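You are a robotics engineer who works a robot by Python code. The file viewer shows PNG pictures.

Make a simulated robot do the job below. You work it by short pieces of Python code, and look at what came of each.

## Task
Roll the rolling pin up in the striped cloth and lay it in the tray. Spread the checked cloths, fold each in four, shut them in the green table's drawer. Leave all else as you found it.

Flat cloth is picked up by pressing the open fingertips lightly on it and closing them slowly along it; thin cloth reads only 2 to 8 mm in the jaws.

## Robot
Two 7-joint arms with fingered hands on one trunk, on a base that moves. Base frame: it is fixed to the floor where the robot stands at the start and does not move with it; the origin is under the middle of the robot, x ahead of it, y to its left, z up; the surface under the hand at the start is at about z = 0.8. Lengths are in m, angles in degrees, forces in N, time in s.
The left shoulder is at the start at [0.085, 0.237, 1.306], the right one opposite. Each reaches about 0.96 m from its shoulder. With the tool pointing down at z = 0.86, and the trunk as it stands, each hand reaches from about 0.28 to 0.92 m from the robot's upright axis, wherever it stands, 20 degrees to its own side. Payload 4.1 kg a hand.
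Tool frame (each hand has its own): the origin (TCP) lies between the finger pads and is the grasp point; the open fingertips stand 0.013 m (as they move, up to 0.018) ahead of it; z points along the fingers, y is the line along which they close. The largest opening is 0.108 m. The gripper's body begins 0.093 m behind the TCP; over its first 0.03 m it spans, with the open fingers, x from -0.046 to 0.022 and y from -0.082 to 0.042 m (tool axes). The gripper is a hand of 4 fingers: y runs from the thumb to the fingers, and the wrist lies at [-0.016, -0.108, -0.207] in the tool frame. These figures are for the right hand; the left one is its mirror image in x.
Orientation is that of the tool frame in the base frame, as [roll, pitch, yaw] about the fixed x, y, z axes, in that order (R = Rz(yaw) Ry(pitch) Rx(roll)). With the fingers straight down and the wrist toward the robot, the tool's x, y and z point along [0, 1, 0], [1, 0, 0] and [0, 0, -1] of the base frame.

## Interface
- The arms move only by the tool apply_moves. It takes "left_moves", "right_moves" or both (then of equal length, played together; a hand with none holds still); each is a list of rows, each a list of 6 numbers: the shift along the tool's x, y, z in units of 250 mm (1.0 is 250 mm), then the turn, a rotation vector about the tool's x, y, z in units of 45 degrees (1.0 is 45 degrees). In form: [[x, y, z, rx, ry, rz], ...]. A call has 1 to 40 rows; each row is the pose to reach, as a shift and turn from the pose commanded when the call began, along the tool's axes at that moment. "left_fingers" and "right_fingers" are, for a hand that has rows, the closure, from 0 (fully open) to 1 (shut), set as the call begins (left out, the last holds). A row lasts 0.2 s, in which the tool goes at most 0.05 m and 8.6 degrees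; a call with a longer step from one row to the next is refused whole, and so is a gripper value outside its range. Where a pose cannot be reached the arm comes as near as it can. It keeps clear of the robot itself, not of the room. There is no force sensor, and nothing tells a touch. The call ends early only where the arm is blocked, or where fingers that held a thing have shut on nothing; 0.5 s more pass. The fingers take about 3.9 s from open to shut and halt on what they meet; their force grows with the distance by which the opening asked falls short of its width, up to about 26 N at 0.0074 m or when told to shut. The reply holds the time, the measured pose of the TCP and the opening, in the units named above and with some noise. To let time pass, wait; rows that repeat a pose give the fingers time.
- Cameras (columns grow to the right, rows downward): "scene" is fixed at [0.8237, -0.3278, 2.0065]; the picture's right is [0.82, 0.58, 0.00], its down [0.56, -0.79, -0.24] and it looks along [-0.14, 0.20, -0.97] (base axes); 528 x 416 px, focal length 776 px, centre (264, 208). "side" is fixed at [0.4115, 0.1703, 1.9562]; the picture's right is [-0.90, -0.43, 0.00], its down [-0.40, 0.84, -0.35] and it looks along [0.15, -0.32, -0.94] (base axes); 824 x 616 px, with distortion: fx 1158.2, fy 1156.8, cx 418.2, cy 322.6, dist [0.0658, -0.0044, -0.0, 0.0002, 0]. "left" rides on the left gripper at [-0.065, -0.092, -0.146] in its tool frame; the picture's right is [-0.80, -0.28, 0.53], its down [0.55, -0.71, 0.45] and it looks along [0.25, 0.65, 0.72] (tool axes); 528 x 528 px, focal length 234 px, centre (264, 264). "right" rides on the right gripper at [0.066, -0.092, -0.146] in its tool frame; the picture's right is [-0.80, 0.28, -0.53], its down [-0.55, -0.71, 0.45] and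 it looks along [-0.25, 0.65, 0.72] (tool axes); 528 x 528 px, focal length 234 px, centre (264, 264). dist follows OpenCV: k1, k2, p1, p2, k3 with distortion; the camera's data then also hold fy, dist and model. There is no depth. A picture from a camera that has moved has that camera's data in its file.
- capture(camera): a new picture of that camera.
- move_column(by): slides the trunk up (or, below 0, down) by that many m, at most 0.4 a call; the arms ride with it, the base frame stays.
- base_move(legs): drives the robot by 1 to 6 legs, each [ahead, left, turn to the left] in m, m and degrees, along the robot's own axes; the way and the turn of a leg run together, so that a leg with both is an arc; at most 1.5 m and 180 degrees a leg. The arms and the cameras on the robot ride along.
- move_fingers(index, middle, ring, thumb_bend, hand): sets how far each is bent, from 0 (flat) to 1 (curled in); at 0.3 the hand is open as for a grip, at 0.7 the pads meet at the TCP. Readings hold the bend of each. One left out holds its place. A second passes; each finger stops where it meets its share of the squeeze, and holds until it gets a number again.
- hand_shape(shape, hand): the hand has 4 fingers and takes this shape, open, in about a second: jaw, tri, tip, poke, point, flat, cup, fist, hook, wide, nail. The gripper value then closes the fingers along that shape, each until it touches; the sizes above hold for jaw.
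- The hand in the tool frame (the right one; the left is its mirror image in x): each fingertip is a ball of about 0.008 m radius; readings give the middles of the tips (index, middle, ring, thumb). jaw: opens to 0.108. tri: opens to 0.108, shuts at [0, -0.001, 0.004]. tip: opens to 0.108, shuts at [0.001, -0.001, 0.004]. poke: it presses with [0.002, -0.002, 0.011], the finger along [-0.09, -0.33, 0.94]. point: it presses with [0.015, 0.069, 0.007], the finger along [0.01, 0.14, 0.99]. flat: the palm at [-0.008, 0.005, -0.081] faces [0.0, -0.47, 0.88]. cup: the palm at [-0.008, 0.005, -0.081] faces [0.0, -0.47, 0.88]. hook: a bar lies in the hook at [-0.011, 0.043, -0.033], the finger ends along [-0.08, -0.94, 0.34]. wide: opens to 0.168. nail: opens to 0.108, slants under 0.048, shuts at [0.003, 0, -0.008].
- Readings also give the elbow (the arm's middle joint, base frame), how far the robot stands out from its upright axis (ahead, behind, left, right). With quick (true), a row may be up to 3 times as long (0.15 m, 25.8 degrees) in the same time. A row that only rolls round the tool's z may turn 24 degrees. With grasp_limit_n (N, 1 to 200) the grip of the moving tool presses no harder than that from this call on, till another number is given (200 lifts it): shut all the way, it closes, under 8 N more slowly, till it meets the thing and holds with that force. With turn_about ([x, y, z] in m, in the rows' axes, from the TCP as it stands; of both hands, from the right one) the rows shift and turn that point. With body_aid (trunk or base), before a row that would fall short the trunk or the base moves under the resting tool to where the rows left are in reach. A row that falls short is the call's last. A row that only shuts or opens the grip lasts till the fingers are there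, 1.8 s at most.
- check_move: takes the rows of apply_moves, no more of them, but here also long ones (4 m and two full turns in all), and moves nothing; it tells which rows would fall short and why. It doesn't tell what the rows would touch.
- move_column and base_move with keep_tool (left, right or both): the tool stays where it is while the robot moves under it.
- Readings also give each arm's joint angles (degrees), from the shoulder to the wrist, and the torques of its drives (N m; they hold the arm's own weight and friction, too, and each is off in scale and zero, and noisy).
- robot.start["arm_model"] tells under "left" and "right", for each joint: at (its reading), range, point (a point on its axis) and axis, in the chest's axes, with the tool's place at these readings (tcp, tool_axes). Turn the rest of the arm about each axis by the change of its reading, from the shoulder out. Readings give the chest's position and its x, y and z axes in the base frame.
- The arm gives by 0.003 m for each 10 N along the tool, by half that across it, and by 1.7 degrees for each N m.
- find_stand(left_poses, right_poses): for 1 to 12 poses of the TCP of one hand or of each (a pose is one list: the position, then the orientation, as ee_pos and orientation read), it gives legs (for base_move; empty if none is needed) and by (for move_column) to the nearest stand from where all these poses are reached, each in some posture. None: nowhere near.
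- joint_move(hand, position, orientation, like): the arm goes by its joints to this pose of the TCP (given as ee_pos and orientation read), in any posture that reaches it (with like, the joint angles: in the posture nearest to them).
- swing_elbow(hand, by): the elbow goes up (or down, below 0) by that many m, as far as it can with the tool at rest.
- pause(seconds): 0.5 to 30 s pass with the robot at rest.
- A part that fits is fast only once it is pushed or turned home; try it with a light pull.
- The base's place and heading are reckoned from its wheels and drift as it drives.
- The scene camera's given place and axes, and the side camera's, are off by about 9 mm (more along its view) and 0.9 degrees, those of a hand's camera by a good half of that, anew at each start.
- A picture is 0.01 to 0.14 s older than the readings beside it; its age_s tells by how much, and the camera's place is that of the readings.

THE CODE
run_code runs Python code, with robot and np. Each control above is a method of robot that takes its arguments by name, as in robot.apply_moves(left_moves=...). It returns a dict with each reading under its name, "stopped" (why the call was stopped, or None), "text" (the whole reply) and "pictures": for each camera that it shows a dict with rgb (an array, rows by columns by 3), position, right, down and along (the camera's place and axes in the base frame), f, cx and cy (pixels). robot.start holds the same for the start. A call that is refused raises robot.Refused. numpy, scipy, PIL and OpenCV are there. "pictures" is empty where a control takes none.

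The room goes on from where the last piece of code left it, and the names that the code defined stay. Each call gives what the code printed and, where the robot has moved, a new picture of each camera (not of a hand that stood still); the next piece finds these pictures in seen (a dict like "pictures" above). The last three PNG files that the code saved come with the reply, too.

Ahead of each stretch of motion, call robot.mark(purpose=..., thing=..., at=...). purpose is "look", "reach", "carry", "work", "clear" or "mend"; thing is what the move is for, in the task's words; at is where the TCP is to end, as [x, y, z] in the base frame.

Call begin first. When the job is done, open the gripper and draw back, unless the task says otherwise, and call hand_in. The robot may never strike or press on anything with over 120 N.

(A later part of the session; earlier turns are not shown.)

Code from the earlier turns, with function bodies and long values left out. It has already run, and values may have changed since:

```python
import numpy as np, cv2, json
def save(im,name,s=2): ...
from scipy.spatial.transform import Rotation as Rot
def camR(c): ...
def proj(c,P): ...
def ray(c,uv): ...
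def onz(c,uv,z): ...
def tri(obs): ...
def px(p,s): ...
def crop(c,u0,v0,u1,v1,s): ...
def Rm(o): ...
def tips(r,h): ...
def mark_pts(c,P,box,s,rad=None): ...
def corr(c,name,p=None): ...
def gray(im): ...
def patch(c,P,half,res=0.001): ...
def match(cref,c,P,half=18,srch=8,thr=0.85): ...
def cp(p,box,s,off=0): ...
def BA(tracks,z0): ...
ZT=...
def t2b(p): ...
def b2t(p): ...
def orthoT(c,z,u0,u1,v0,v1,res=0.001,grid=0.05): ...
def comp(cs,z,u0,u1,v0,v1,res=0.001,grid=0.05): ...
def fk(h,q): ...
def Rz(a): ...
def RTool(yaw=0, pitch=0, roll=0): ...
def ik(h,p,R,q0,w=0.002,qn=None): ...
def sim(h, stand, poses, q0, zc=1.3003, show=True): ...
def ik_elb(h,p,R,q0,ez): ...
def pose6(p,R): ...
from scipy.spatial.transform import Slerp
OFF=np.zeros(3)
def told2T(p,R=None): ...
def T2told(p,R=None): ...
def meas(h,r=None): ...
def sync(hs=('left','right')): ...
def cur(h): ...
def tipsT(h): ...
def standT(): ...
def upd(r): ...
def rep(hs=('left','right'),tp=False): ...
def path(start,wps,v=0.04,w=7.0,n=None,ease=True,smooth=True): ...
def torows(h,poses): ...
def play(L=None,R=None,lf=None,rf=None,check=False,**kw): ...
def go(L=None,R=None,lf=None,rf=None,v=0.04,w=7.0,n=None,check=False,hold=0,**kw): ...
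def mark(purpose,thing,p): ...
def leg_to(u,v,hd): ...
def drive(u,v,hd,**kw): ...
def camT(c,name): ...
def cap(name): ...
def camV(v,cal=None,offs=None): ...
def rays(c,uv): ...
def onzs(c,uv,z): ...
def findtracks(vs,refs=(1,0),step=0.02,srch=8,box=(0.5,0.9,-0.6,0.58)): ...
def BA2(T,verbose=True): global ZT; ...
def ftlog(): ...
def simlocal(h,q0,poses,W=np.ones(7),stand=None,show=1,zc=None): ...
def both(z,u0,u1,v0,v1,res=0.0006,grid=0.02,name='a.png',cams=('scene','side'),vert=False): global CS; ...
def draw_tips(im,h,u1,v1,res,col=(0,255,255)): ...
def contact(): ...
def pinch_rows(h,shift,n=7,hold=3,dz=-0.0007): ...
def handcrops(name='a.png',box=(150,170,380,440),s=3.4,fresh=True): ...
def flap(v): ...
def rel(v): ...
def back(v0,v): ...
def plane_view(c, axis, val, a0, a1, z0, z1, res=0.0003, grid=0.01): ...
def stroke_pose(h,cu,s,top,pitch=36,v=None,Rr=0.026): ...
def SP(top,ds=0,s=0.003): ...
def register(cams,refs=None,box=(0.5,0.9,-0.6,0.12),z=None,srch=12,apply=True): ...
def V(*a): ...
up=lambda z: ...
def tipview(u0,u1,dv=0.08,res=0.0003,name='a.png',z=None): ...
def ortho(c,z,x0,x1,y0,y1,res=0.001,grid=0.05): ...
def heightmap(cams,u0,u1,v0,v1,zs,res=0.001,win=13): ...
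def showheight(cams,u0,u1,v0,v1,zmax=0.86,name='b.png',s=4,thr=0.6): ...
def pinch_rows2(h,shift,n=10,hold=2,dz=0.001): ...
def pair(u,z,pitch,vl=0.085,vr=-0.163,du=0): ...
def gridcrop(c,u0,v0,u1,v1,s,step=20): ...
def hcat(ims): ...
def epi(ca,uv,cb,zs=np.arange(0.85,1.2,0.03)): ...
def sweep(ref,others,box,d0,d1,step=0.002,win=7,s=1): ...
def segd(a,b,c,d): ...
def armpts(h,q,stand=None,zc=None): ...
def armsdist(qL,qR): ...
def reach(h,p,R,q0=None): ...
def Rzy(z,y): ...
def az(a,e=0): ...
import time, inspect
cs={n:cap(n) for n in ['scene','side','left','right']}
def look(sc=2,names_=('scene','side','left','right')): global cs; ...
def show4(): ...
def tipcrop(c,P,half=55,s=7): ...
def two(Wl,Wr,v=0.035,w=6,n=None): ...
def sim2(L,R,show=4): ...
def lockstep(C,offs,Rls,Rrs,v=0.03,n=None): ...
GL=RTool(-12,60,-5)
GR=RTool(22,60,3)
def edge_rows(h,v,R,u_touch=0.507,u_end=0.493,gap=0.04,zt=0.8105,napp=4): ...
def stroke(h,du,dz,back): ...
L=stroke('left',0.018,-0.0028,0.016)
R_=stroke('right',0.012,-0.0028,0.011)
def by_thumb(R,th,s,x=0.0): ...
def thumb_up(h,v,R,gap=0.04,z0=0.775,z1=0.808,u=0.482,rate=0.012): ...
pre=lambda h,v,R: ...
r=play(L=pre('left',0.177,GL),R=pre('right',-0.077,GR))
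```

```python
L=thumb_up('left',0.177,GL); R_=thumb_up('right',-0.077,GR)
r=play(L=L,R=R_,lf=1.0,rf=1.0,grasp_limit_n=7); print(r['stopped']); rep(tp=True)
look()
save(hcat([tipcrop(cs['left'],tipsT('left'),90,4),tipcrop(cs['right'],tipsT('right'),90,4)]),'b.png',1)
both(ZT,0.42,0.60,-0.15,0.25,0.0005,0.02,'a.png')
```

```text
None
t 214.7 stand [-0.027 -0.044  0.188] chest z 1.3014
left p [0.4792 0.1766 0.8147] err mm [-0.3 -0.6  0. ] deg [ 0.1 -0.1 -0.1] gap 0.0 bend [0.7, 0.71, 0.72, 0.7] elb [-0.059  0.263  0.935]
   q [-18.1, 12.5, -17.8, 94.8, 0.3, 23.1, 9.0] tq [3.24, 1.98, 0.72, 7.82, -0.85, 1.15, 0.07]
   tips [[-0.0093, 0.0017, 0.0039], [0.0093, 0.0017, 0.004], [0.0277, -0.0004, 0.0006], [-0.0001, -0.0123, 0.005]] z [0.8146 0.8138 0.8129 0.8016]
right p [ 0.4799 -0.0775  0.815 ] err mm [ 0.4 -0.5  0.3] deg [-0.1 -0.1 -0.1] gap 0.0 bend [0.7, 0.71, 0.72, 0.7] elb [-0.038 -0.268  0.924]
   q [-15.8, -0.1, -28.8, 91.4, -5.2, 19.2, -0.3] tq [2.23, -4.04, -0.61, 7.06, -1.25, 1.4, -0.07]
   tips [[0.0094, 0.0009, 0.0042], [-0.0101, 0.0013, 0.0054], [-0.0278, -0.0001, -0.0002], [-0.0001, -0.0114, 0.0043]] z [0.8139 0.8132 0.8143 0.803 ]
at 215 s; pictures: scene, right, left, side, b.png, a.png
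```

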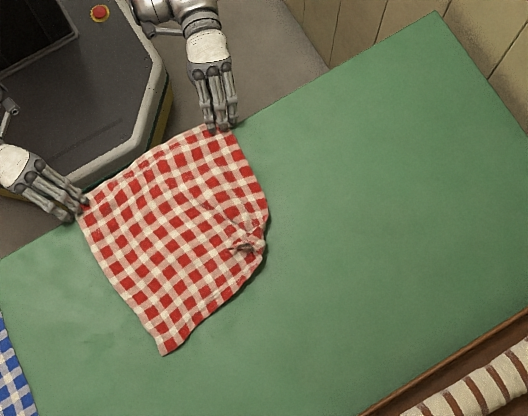

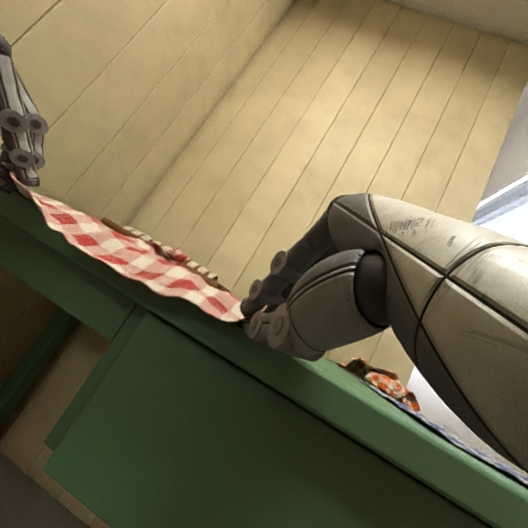

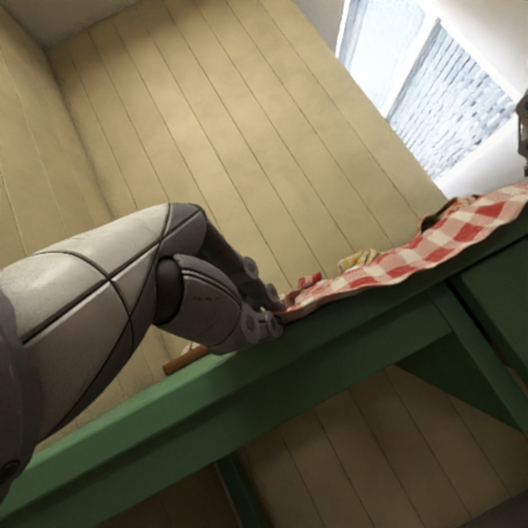

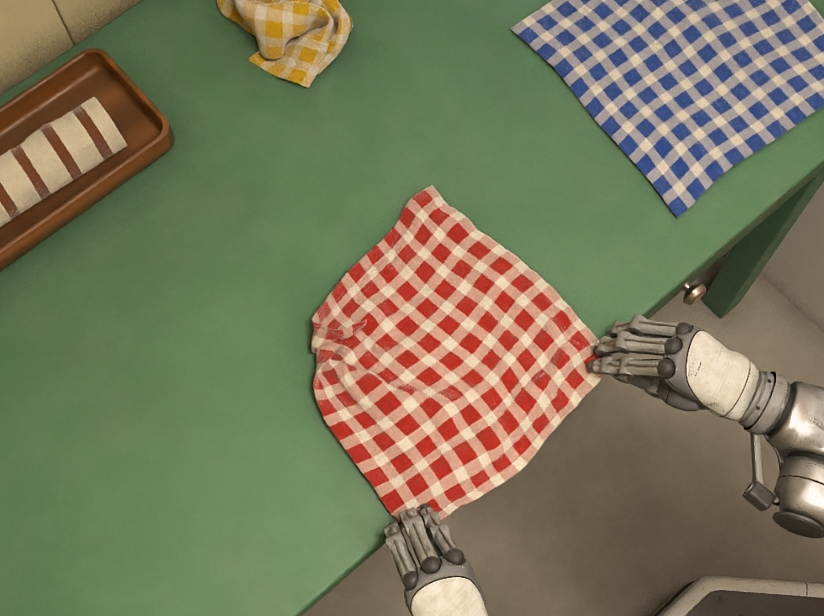

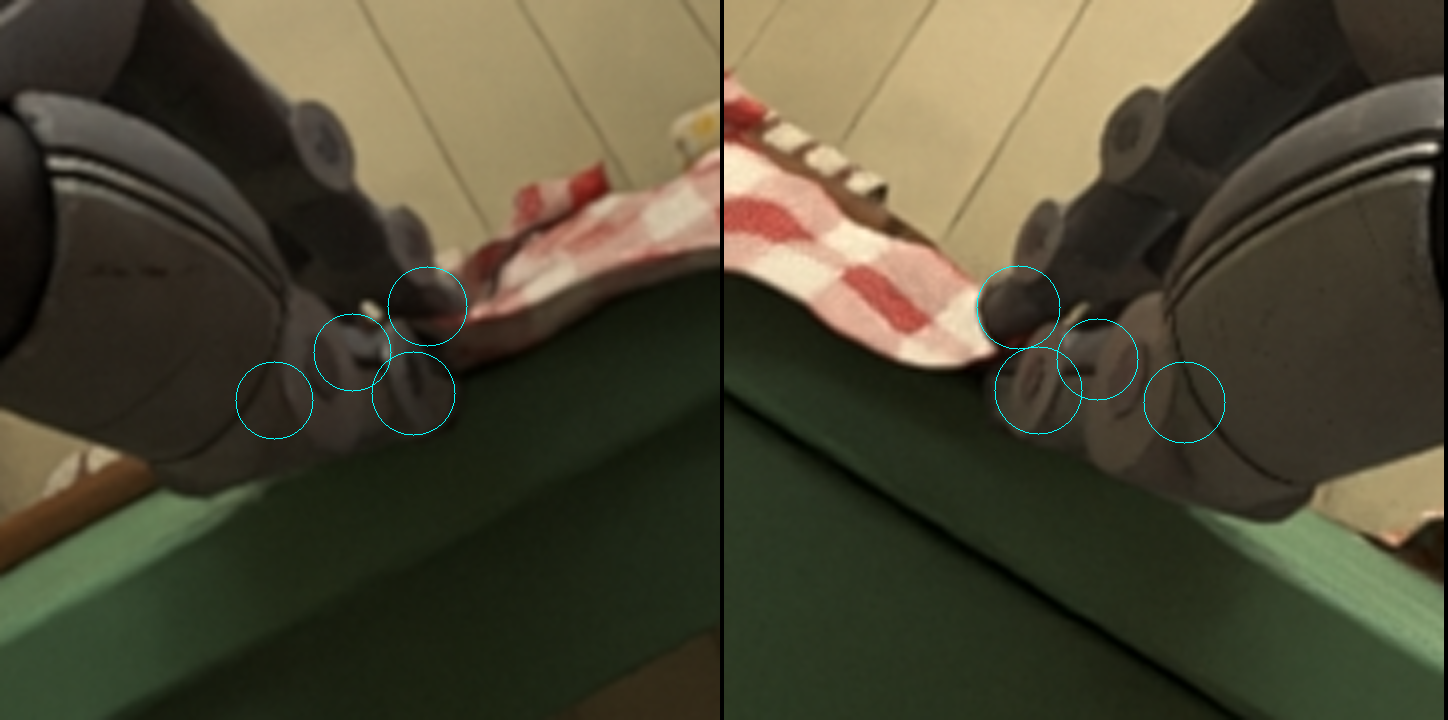

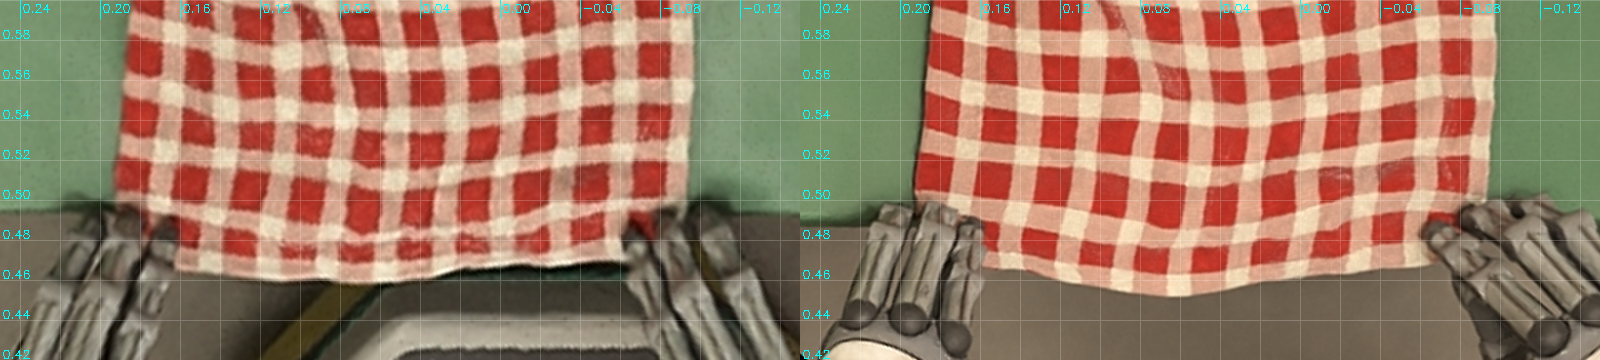

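```python
pl,Rl=cur('left'); pr,Rr=cur('right'); c0=(pl+pr)/2; o0=(pl-pr)/2; o1=V(0,0.129,0)
HL=RTool(0,8,-14); HR=RTool(0,8,22)
sl=lambda A,B,t:Slerp([0,1],Rot.from_matrix([A,B]))(t).as_matrix()
C=[c0,V(0.485,0.05,0.87),V(0.52,0.05,0.98),V(0.54,0.05,1.08),V(0.51,0.05,1.125)]
ts=[0,0.15,0.55,0.9,1]
L,R_=lockstep(C,[o0,o1,o1,o1,o1],[sl(Rl,HL,t) for t in ts],[sl(Rr,HR,t) for t in ts],0.03); print(len(L)); sim2(L,R_,4)
r=play(L=L,R=R_,check=True)
if 'every row is in reach' in r['text']:
    mark('work','red checked cloth',R_[-1][0])
    r=play(L=L,R=R_,lf=1.0,rf=1.0,grasp_limit_n=12); print(r['stopped']); rep(tp=True)
    time.sleep(1); look()
    save(hcat([plane_view(cs[n],'u',0.51,-0.16,0.26,0.78,1.18,0.0005,0.02) for n in ('scene','right')]),'a.png',1)
```

```text
13
0 [0.48  0.178 0.83 ] err 0.000 [-19  13 -18 100   0  17  10] elb [-0.064  0.266  0.937]
4 [0.506 0.179 0.938] err 0.000 [-13  18 -17 126  -1 -31  24] elb [-0.021  0.306  0.938]
8 [0.537 0.179 1.048] err 0.000 [ 11  27 -15 137  15 -81  37] elb [0.147 0.359 0.969]
12 [0.51  0.179 1.125] err 0.000 [  26   30   -9  143   32 -108   48] elb [0.239 0.37  1.018]
0 [ 0.48  -0.078  0.83 ] err 0.000 [-17   0 -29  96  -6  13   1] elb [-0.044 -0.265  0.926]
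4 [ 0.506 -0.079  0.938] err 0.000 [-12  -5 -29 120  -9 -34  11] elb [-0.007 -0.237  0.922]
8 [ 0.537 -0.079  1.048] err 0.000 [ 12 -13 -21 129  -9 -84  20] elb [ 0.144 -0.183  0.944]
12 [ 0.51  -0.079  1.125] err 0.000 [  29  -17  -15  133  -10 -113   25] elb [ 0.229 -0.144  0.992]
min arm dist 0.287
every row is in reach
left fingertips at the last pose, as now bent (base frame): [[0.536, -0.048, 1.124], [0.544, -0.033, 1.118], [0.55, -0.015, 1.118], [0.528, -0.037, 1.12]]
right fingertips at the last pose, as now bent (base frame): [[0.441, -0.268, 1.125], [0.436, -0.283, 1.118], [0.428, -0.301, 1.115], [0.429, -0.271, 1.121]]
None
t 219.0 stand [-0.027 -0.044  0.188] chest z 1.3007
left p [0.5094 0.1785 1.1254] err mm [-0.6 -0.5  0.4] deg [-0.1 -0.3  0.1] gap 0.0 bend [0.7, 0.71, 0.72, 0.7] elb [0.234 0.379 1.023]
   q [25.5, 32.4, -9.4, 143.3, 33.0, -106.4, 49.8] tq [15.41, 7.78, 4.53, 3.72, -0.92, 0.97, 0.0]
   tips [[-0.0097, 0.0004, 0.004], [0.0093, 0.0017, 0.004], [0.0277, -0.0004, 0.0006], [-0.0005, -0.0078, 0.0036]] z [1.1239 1.1196 1.1181 1.1209]
right p [ 0.5091 -0.0794  1.1262] err mm [-0.9 -0.4  1.2] deg [-0.1 -0.3  0.1] gap 0.0 bend [0.7, 0.71, 0.72, 0.7] elb [ 0.29  -0.33   1.006]
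   q [34.6, 13.2, -31.6, 137.6, 12.7, -109.4, 61.5] tq [11.01, 0.19, 4.33, 3.23, -1.22, 1.03, -0.11]
   tips [[0.0094, 0.0009, 0.0042], [-0.0088, 0.0011, 0.0053], [-0.0278, -0.0001, -0.0002], [0.0013, -0.0086, 0.0036]] z [1.1259 1.1182 1.1161 1.1221]
at 220 s; pictures: scene, right, left, side, a.png
```

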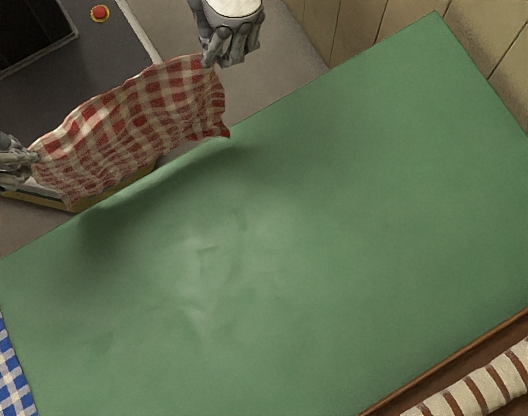

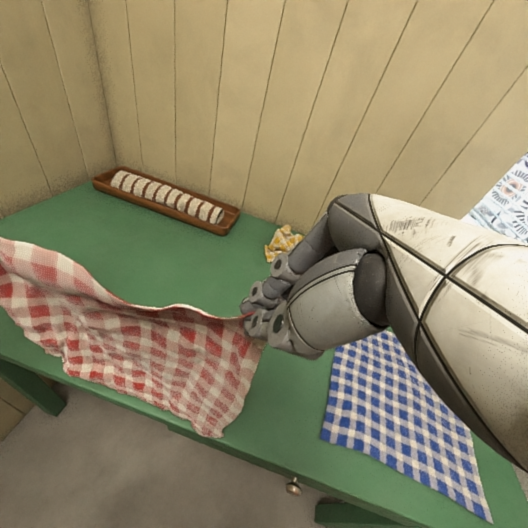

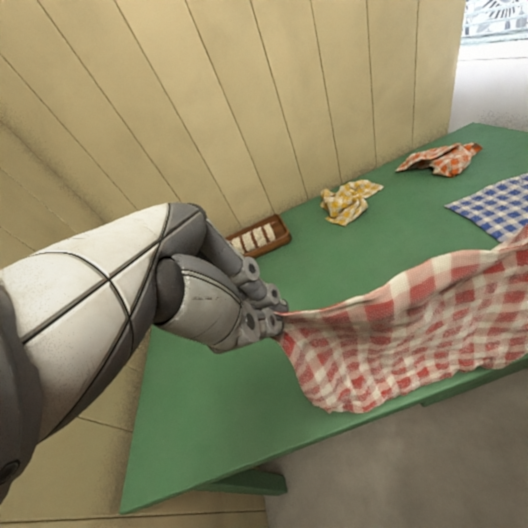

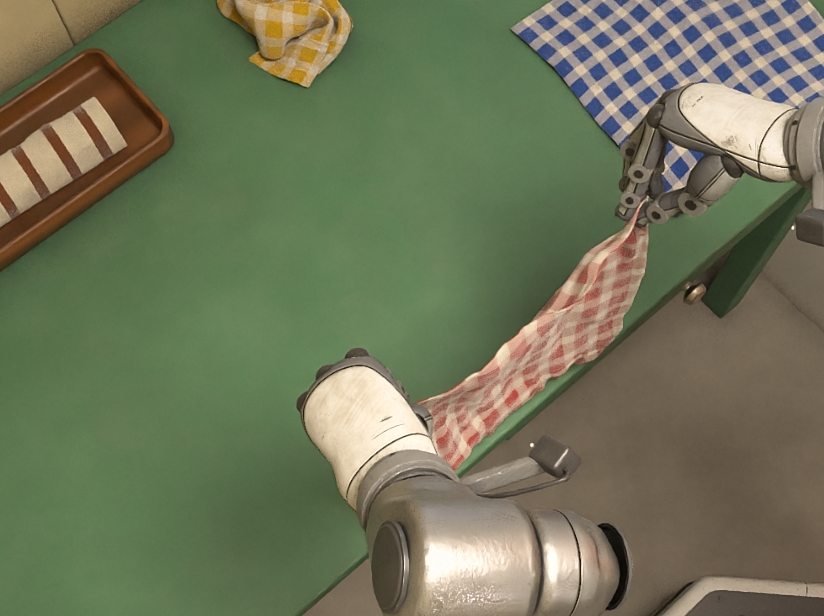

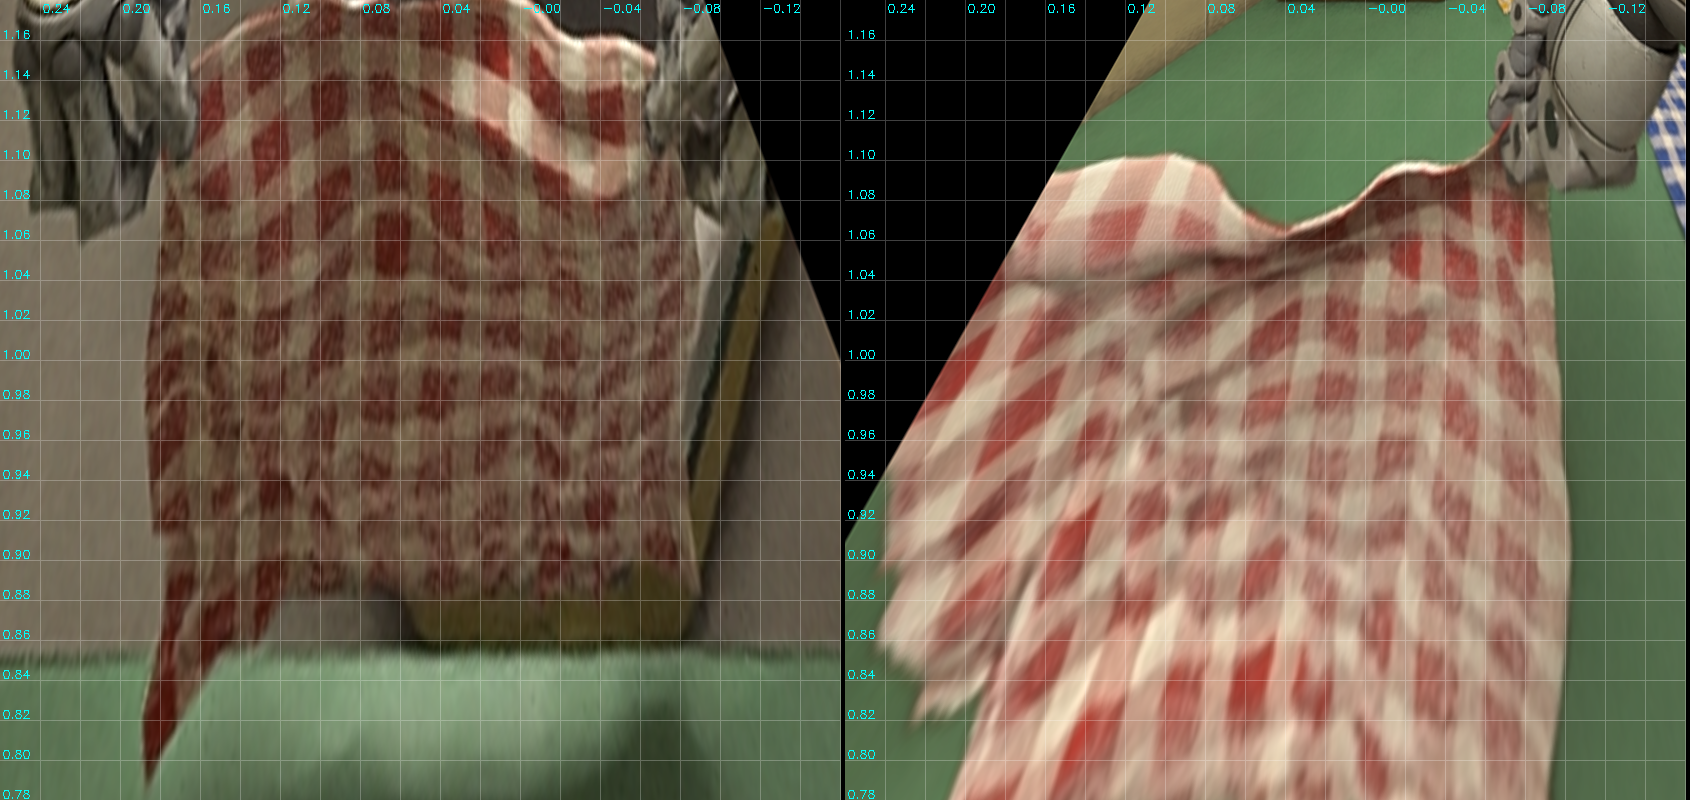

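```python
pl,Rl=cur('left'); pr,Rr=cur('right'); c0=(pl+pr)/2; o0=(pl-pr)/2; o1=V(0,0.1325,0)
C=[c0,V(0.468,0.05,1.075),V(0.465,0.05,1.01),V(0.52,0.05,0.945),V(0.63,0.05,0.87),V(0.725,0.05,0.832)]
ps=[8,2,-4,-8,-8,-3]
L,R_=lockstep(C,[o0,o1,o1,o1,o1,o1],[RTool(0,p,-14) for p in ps],[RTool(0,p,22) for p in ps],0.032); print(len(L)); sim2(L,R_,5)
r=play(L=L,R=R_,check=True)
if 'every row is in reach' in r['text']:
    mark('work','red checked cloth',R_[-1][0])
    r=play(L=L,R=R_); print(r['stopped']); rep(tp=True)
    look(); both(ZT,0.40,0.85,-0.2,0.3,0.0006,0.05,'a.png')
```

```text
16
0 [0.495 0.18  1.114] err 0.005 [  24   32  -10  144   33 -108   50] elb [0.225 0.382 1.017]
5 [0.483 0.182 0.977] err 0.000 [ 12  29 -15 134  29 -99  45] elb [0.154 0.371 0.977]
10 [0.608 0.182 0.882] err 0.000 [ 22  25 -19 102  29 -81  36] elb [0.217 0.339 0.988]
15 [0.725 0.182 0.832] err 0.000 [ 34  21 -21  72  29 -60  28] elb [0.29  0.297 1.02 ]
0 [ 0.495 -0.08   1.114] err 0.000 [  32   13  -32  139   13 -111   62] elb [ 0.28  -0.329  0.997]
5 [ 0.483 -0.082  0.977] err 0.000 [ 20  14 -35 130  14 -99  60] elb [ 0.202 -0.351  0.956]
10 [ 0.608 -0.082  0.882] err 0.000 [ 27  14 -32  99  20 -77  53] elb [ 0.248 -0.34   0.977]
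15 [ 0.725 -0.082  0.832] err 0.000 [ 38  10 -32  68  23 -55  45] elb [ 0.311 -0.303  1.019]
min arm dist 0.294
left hand would fall short: row 2 (row 2: joint 4, 6 at its end (1 is at the shoulder); short by 0.03 m and 3.0 degrees; another posture of the arm reaches the last pose; with body_aid the robot looks for a place from which the rows are in reach)
left fingertips at the last pose, as now bent (base frame): [[0.734, -0.131, 0.831], [0.742, -0.114, 0.826], [0.748, -0.096, 0.825], [0.729, -0.119, 0.829]]
right fingertips at the last pose, as now bent (base frame): [[0.638, -0.356, 0.833], [0.631, -0.371, 0.825], [0.623, -0.388, 0.823], [0.626, -0.359, 0.83]]
at 220 s; pictures: scene, side
```

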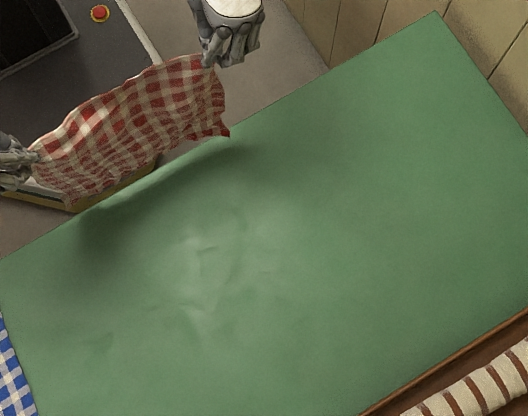

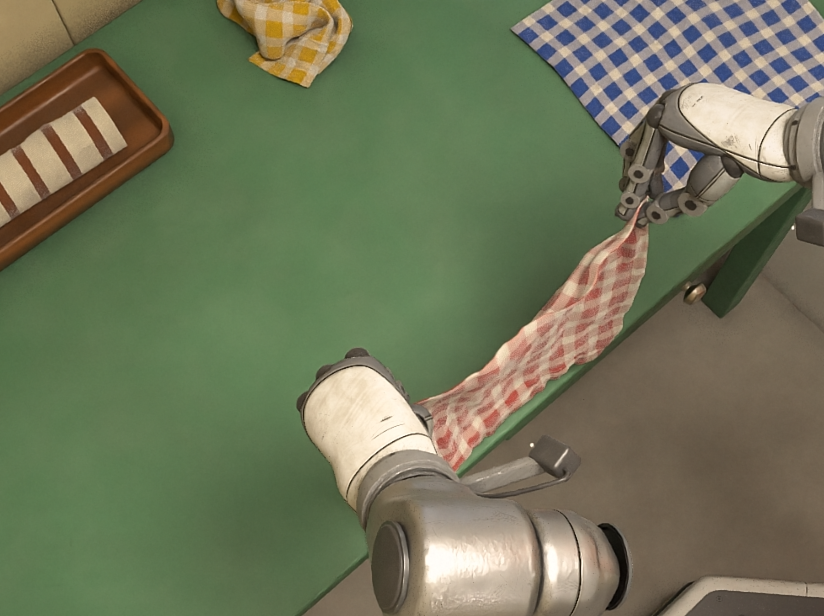

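```python
C=[c0,V(0.478,0.05,1.07),V(0.468,0.05,1.005),V(0.52,0.05,0.945),V(0.63,0.05,0.87),V(0.725,0.05,0.832)]
ps=[8,0,-5,-8,-8,-3]; rl=[-14,-22,-24,-20,-16,-14]
L,R_=lockstep(C,[o0,o1,o1,o1,o1,o1],[RTool(0,p,q) for p,q in zip(ps,rl)],[RTool(0,p,22) for p in ps],0.032); print(len(L))
r=play(L=L,R=R_,check=True)
if 'every row is in reach' in r['text']:
    mark('work','red checked cloth',R_[-1][0])
    r=play(L=L,R=R_); print(r['stopped']); rep(tp=True)
    look(); both(ZT,0.40,0.85,-0.2,0.3,0.0006,0.05,'a.png')
```

```text
16
every row is in reach
left fingertips at the last pose, as now bent (base frame): [[0.734, -0.131, 0.831], [0.742, -0.114, 0.826], [0.748, -0.096, 0.825], [0.729, -0.119, 0.829]]
right fingertips at the last pose, as now bent (base frame): [[0.638, -0.356, 0.833], [0.631, -0.371, 0.825], [0.623, -0.388, 0.823], [0.626, -0.359, 0.83]]
None
t 224.9 stand [-0.027 -0.044  0.188] chest z 1.3009
left p [0.7243 0.182  0.8325] err mm [-0.7 -0.5  0.5] deg [-0.  -0.2 -0.1] gap 0.0 bend [0.7, 0.71, 0.72, 0.7] elb [0.286 0.298 1.02 ]
   q [33.8, 21.3, -21.5, 72.7, 29.4, -60.3, 27.6] tq [24.68, 6.96, 4.94, 8.0, -1.11, 0.83, 0.09]
   tips [[-0.0111, 0.0, 0.0044], [0.0093, 0.0017, 0.004], [0.0277, -0.0004, 0.0006], [-0.0005, -0.0078, 0.0036]] z [0.8309 0.8263 0.8252 0.8295]
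right p [ 0.7249 -0.0821  0.8332] err mm [-0.1  0.4  1.2] deg [ 0.   0.1 -0.1] gap 0.0 bend [0.7, 0.71, 0.72, 0.7] elb [ 0.314 -0.315  1.025]
   q [39.4, 12.1, -35.5, 68.4, 24.7, -54.2, 48.6] tq [15.17, 1.23, 4.83, 6.22, -1.66, 0.87, -0.12]
   tips [[0.0094, 0.0009, 0.0042], [-0.0088, 0.0011, 0.0053], [-0.0278, -0.0001, -0.0002], [0.001, -0.0089, 0.0029]] z [0.8328 0.8249 0.823  0.8314]
at 225 s; pictures: scene, right, left, side, a.png
```

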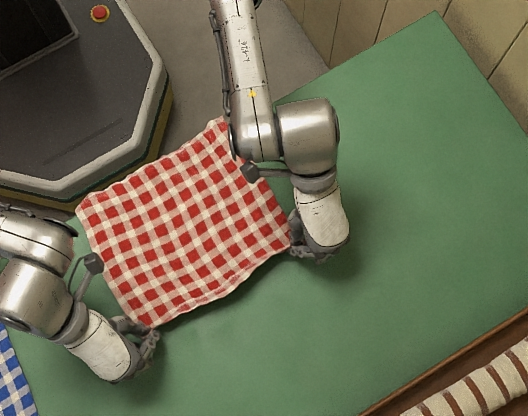

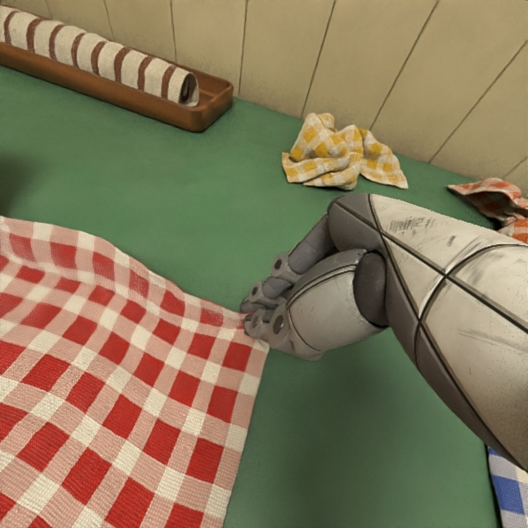

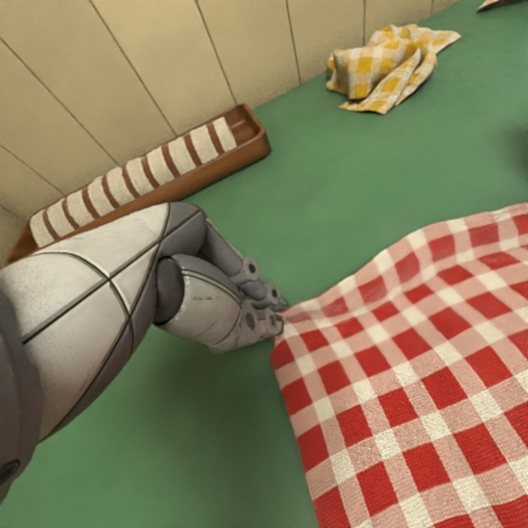

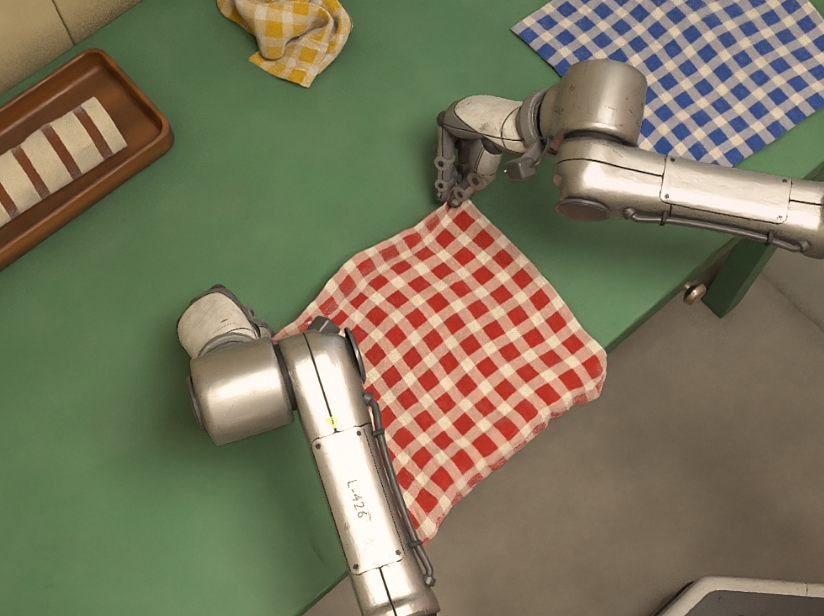

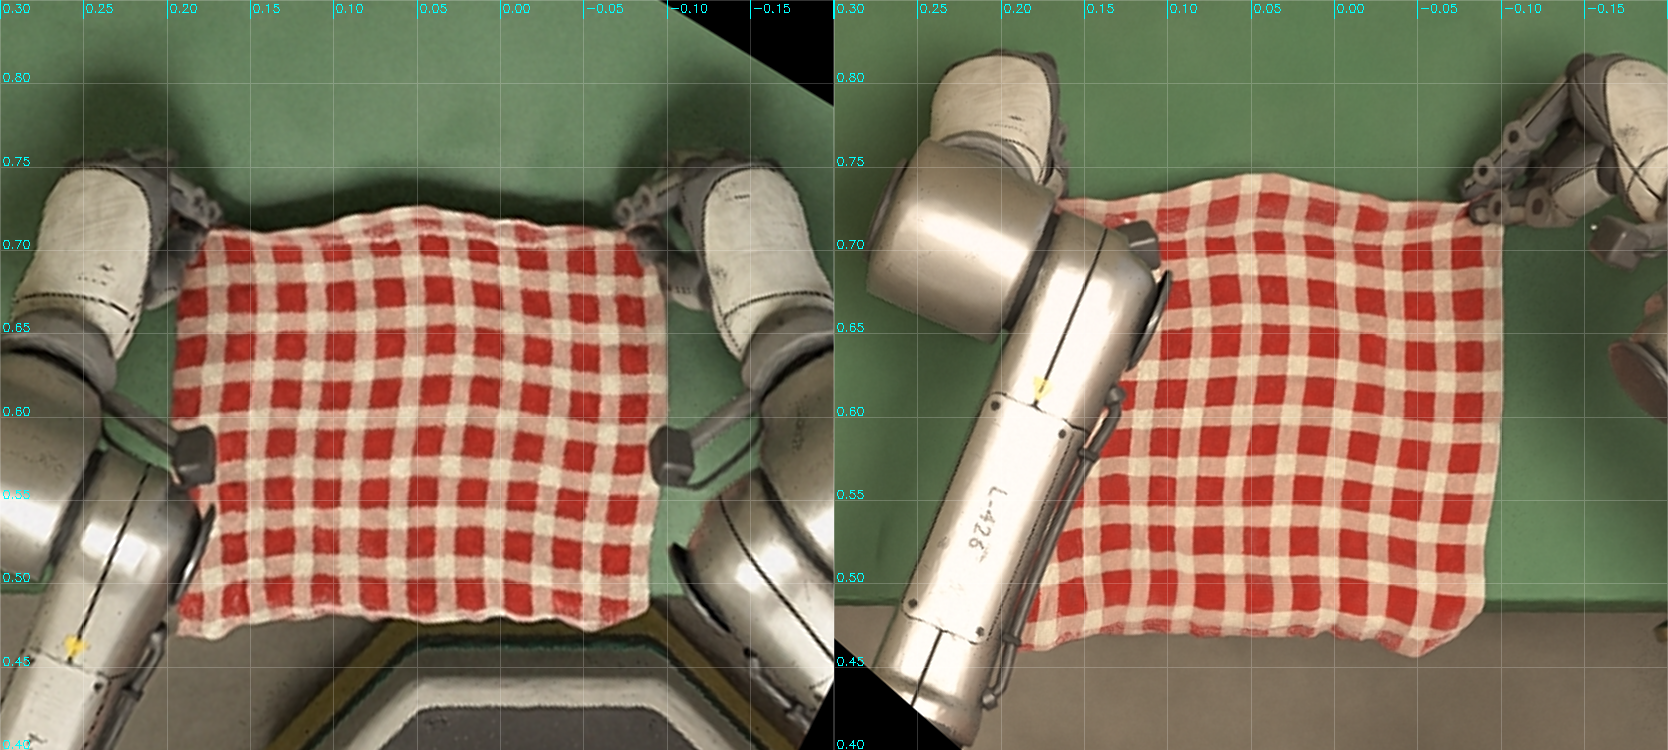

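```python
pl,Rl=cur('left'); pr,Rr=cur('right')
L,R_=two([(V(0.752,0.184,0.823),RTool(0,-3,-12))],[(V(0.758,-0.084,0.824),RTool(0,-2,19))],0.015,5,n=4)
mark('work','red checked cloth',R_[-1][0])
r=play(L=L,R=R_); print(r['stopped']); rep(tp=True)
look(); both(ZT,0.40,0.85,-0.2,0.3,0.0006,0.05,'a.png')
```

```text
None
t 226.5 stand [-0.027 -0.044  0.188] chest z 1.3009
left p [0.7511 0.1837 0.8238] err mm [-0.9 -0.3  0.8] deg [-0.2 -0.1 -0.1] gap 0.0 bend [0.7, 0.71, 0.72, 0.7] elb [0.312 0.282 1.038]
   q [38.5, 20.0, -22.8, 63.2, 29.9, -56.7, 25.5] tq [25.37, 6.55, 4.31, 8.08, -1.21, 0.74, 0.15]
   tips [[-0.0111, 0.0, 0.0044], [0.0093, 0.0017, 0.004], [0.0277, -0.0004, 0.0006], [-0.0005, -0.0078, 0.0036]] z [0.8219 0.8178 0.8174 0.8208]
right p [ 0.7582 -0.0838  0.825 ] err mm [0.2 0.2 1. ] deg [ 0.1 -0.3 -0. ] gap 0.0 bend [0.7, 0.71, 0.72, 0.7] elb [ 0.338 -0.293  1.047]
   q [44.7, 9.9, -36.6, 57.1, 25.0, -49.3, 46.1] tq [16.05, 2.34, 4.46, 5.61, -1.73, 0.91, -0.09]
   tips [[0.0094, 0.0009, 0.0042], [-0.0088, 0.0011, 0.0053], [-0.0278, -0.0001, -0.0002], [0.001, -0.0089, 0.0029]] z [0.8241 0.8171 0.8161 0.8229]
at 227 s; pictures: scene, right, left, side, a.png
```

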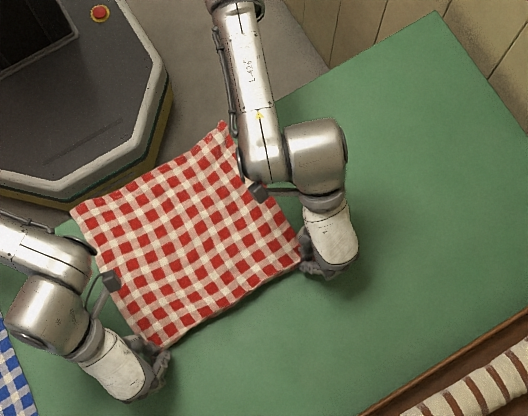

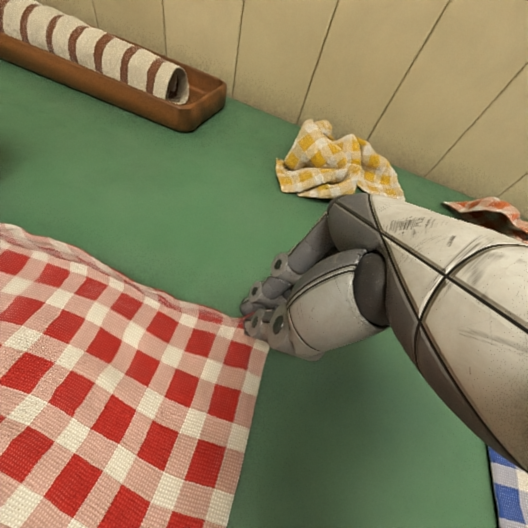

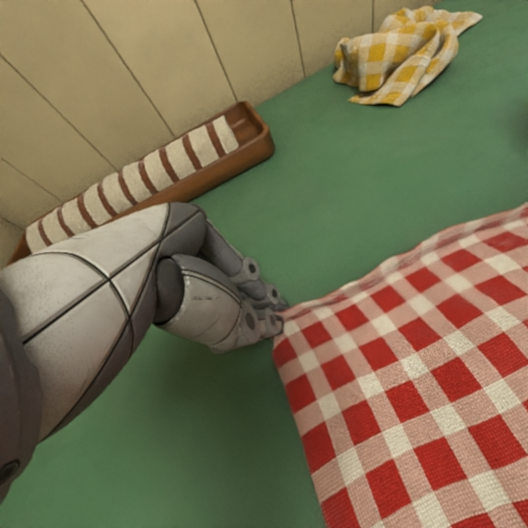

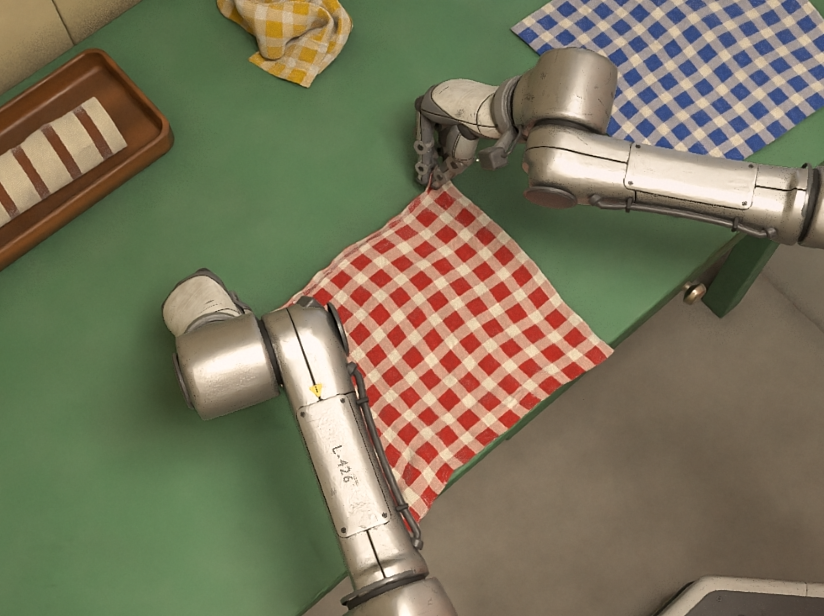

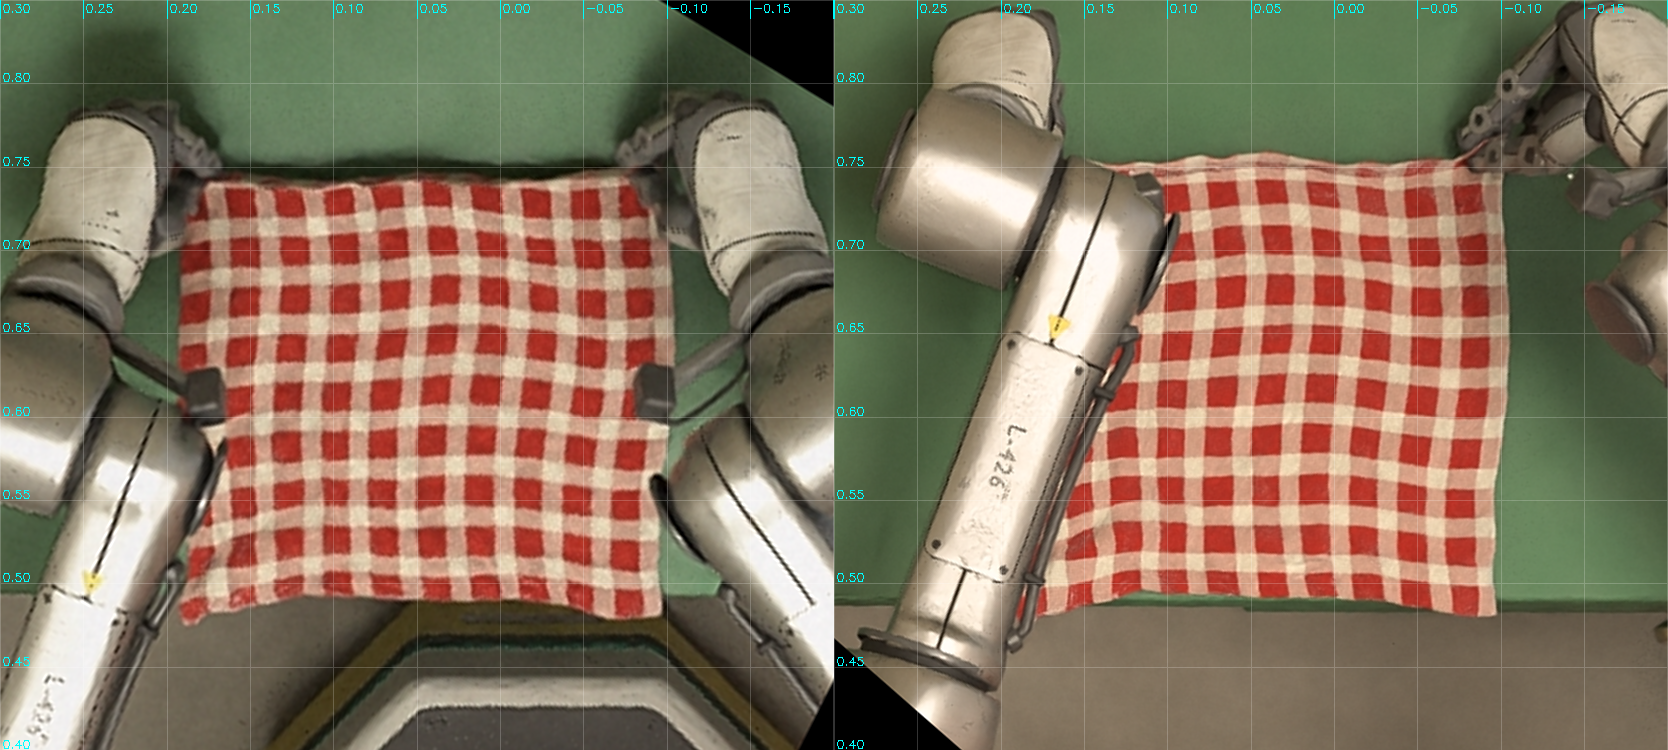

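```python
pl,Rl=cur('left'); pr,Rr=cur('right'); c0=(pl+pr)/2; o0=(pl-pr)/2; o1=V(0,0.1325,0)
FL=RTool(-8,56,-6); FR=RTool(16,56,6)
C=[c0,V(0.715,0.05,0.872),V(0.635,0.05,0.908),V(0.555,0.05,0.878),V(0.505,0.05,0.842),V(0.492,0.05,0.829)]
ts=[0,0.15,0.5,0.82,0.97,1]
L,R_=lockstep(C,[o0,o1,o1,o1,o1,o1],[sl(Rl,FL,t) for t in ts],[sl(Rr,FR,t) for t in ts],0.024); print(len(L)); sim2(L,R_,5)
r=play(L=L,R=R_,check=True)
if 'every row is in reach' in r['text']:
    mark('work','red checked cloth',R_[-1][0])
    r=play(L=L,R=R_); print(r['stopped']); rep(tp=True)
    look(); both(ZT+0.006,0.42,0.72,-0.17,0.27,0.0005,0.02,'a.png')
    save(hcat([tipcrop(cs['left'],tipsT('left'),120,3),tipcrop(cs['right'],tipsT('right'),120,3)]),'b.png',1)
```

```text
15
0 [0.746 0.184 0.834] err 0.000 [ 37  20 -23  67  28 -57  27] elb [0.305 0.289 1.031]
5 [0.657 0.182 0.904] err 0.000 [ 15  23 -20 103  10 -51  32] elb [0.17  0.327 0.963]
10 [0.549 0.182 0.875] err 0.000 [-10  13 -16 107  -9 -10  25] elb [-0.003  0.273  0.926]
14 [0.492 0.182 0.829] err 0.000 [-19   8 -14  98 -11  15  18] elb [-0.058  0.238  0.931]
0 [ 0.75  -0.084  0.835] err 0.000 [ 43  11 -37  62  23 -51  47] elb [ 0.331 -0.301  1.038]
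5 [ 0.657 -0.082  0.904] err 0.000 [ 23  15 -38  96  -5 -50  54] elb [ 0.22  -0.354  0.965]
10 [ 0.549 -0.082  0.875] err 0.000 [ -6   2 -27  96 -50  -8  57] elb [ 0.028 -0.284  0.916]
14 [ 0.492 -0.082  0.829] err 0.000 [-19 -15 -11  88 -55  25  39] elb [-0.04  -0.174  0.941]
min arm dist 0.291
every row is in reach
left fingertips at the last pose, as now bent (base frame): [[0.52, -0.04, 0.829], [0.533, -0.025, 0.828], [0.54, -0.007, 0.827], [0.522, -0.03, 0.82]]
right fingertips at the last pose, as now bent (base frame): [[0.423, -0.264, 0.829], [0.424, -0.282, 0.827], [0.418, -0.301, 0.828], [0.417, -0.271, 0.821]]
None
t 230.8 stand [-0.027 -0.044  0.188] chest z 1.301
left p [0.4911 0.1818 0.8299] err mm [-0.9 -0.7  0.9] deg [-0.   0.2 -0.1] gap 0.0 bend [0.71, 0.71, 0.72, 0.7] elb [-0.06   0.24   0.931]
   q [-18.5, 8.7, -14.0, 98.8, -9.1, 14.0, 16.9] tq [4.6, 2.59, 1.19, 9.64, -0.83, 1.18, 0.12]
   tips [[-0.0103, 0.0013, 0.004], [0.0087, 0.0007, 0.0045], [0.0277, -0.0004, 0.0006], [-0.0005, -0.0078, 0.0036]] z [0.8294 0.8275 0.8276 0.8215]
right p [ 0.492  -0.0826  0.8304] err mm [-0.  -0.1  1.4] deg [ 0.1 -0.1  0.1] gap 0.0 bend [0.71, 0.71, 0.72, 0.7] elb [ 0.084 -0.433  0.948]
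   q [3.4, 26.3, -49.9, 87.4, -109.9, -34.1, 137.5] tq [5.44, 1.45, 3.93, 6.42, 0.17, -0.97, -0.12]
   tips [[0.0096, 0.0001, 0.0038], [-0.0088, 0.0011, 0.0053], [-0.0278, -0.0001, -0.0002], [0.0004, -0.0095, 0.0038]] z [0.8289 0.8279 0.8288 0.8204]
at 231 s; pictures: scene, right, left, side, a.png, b.png
```

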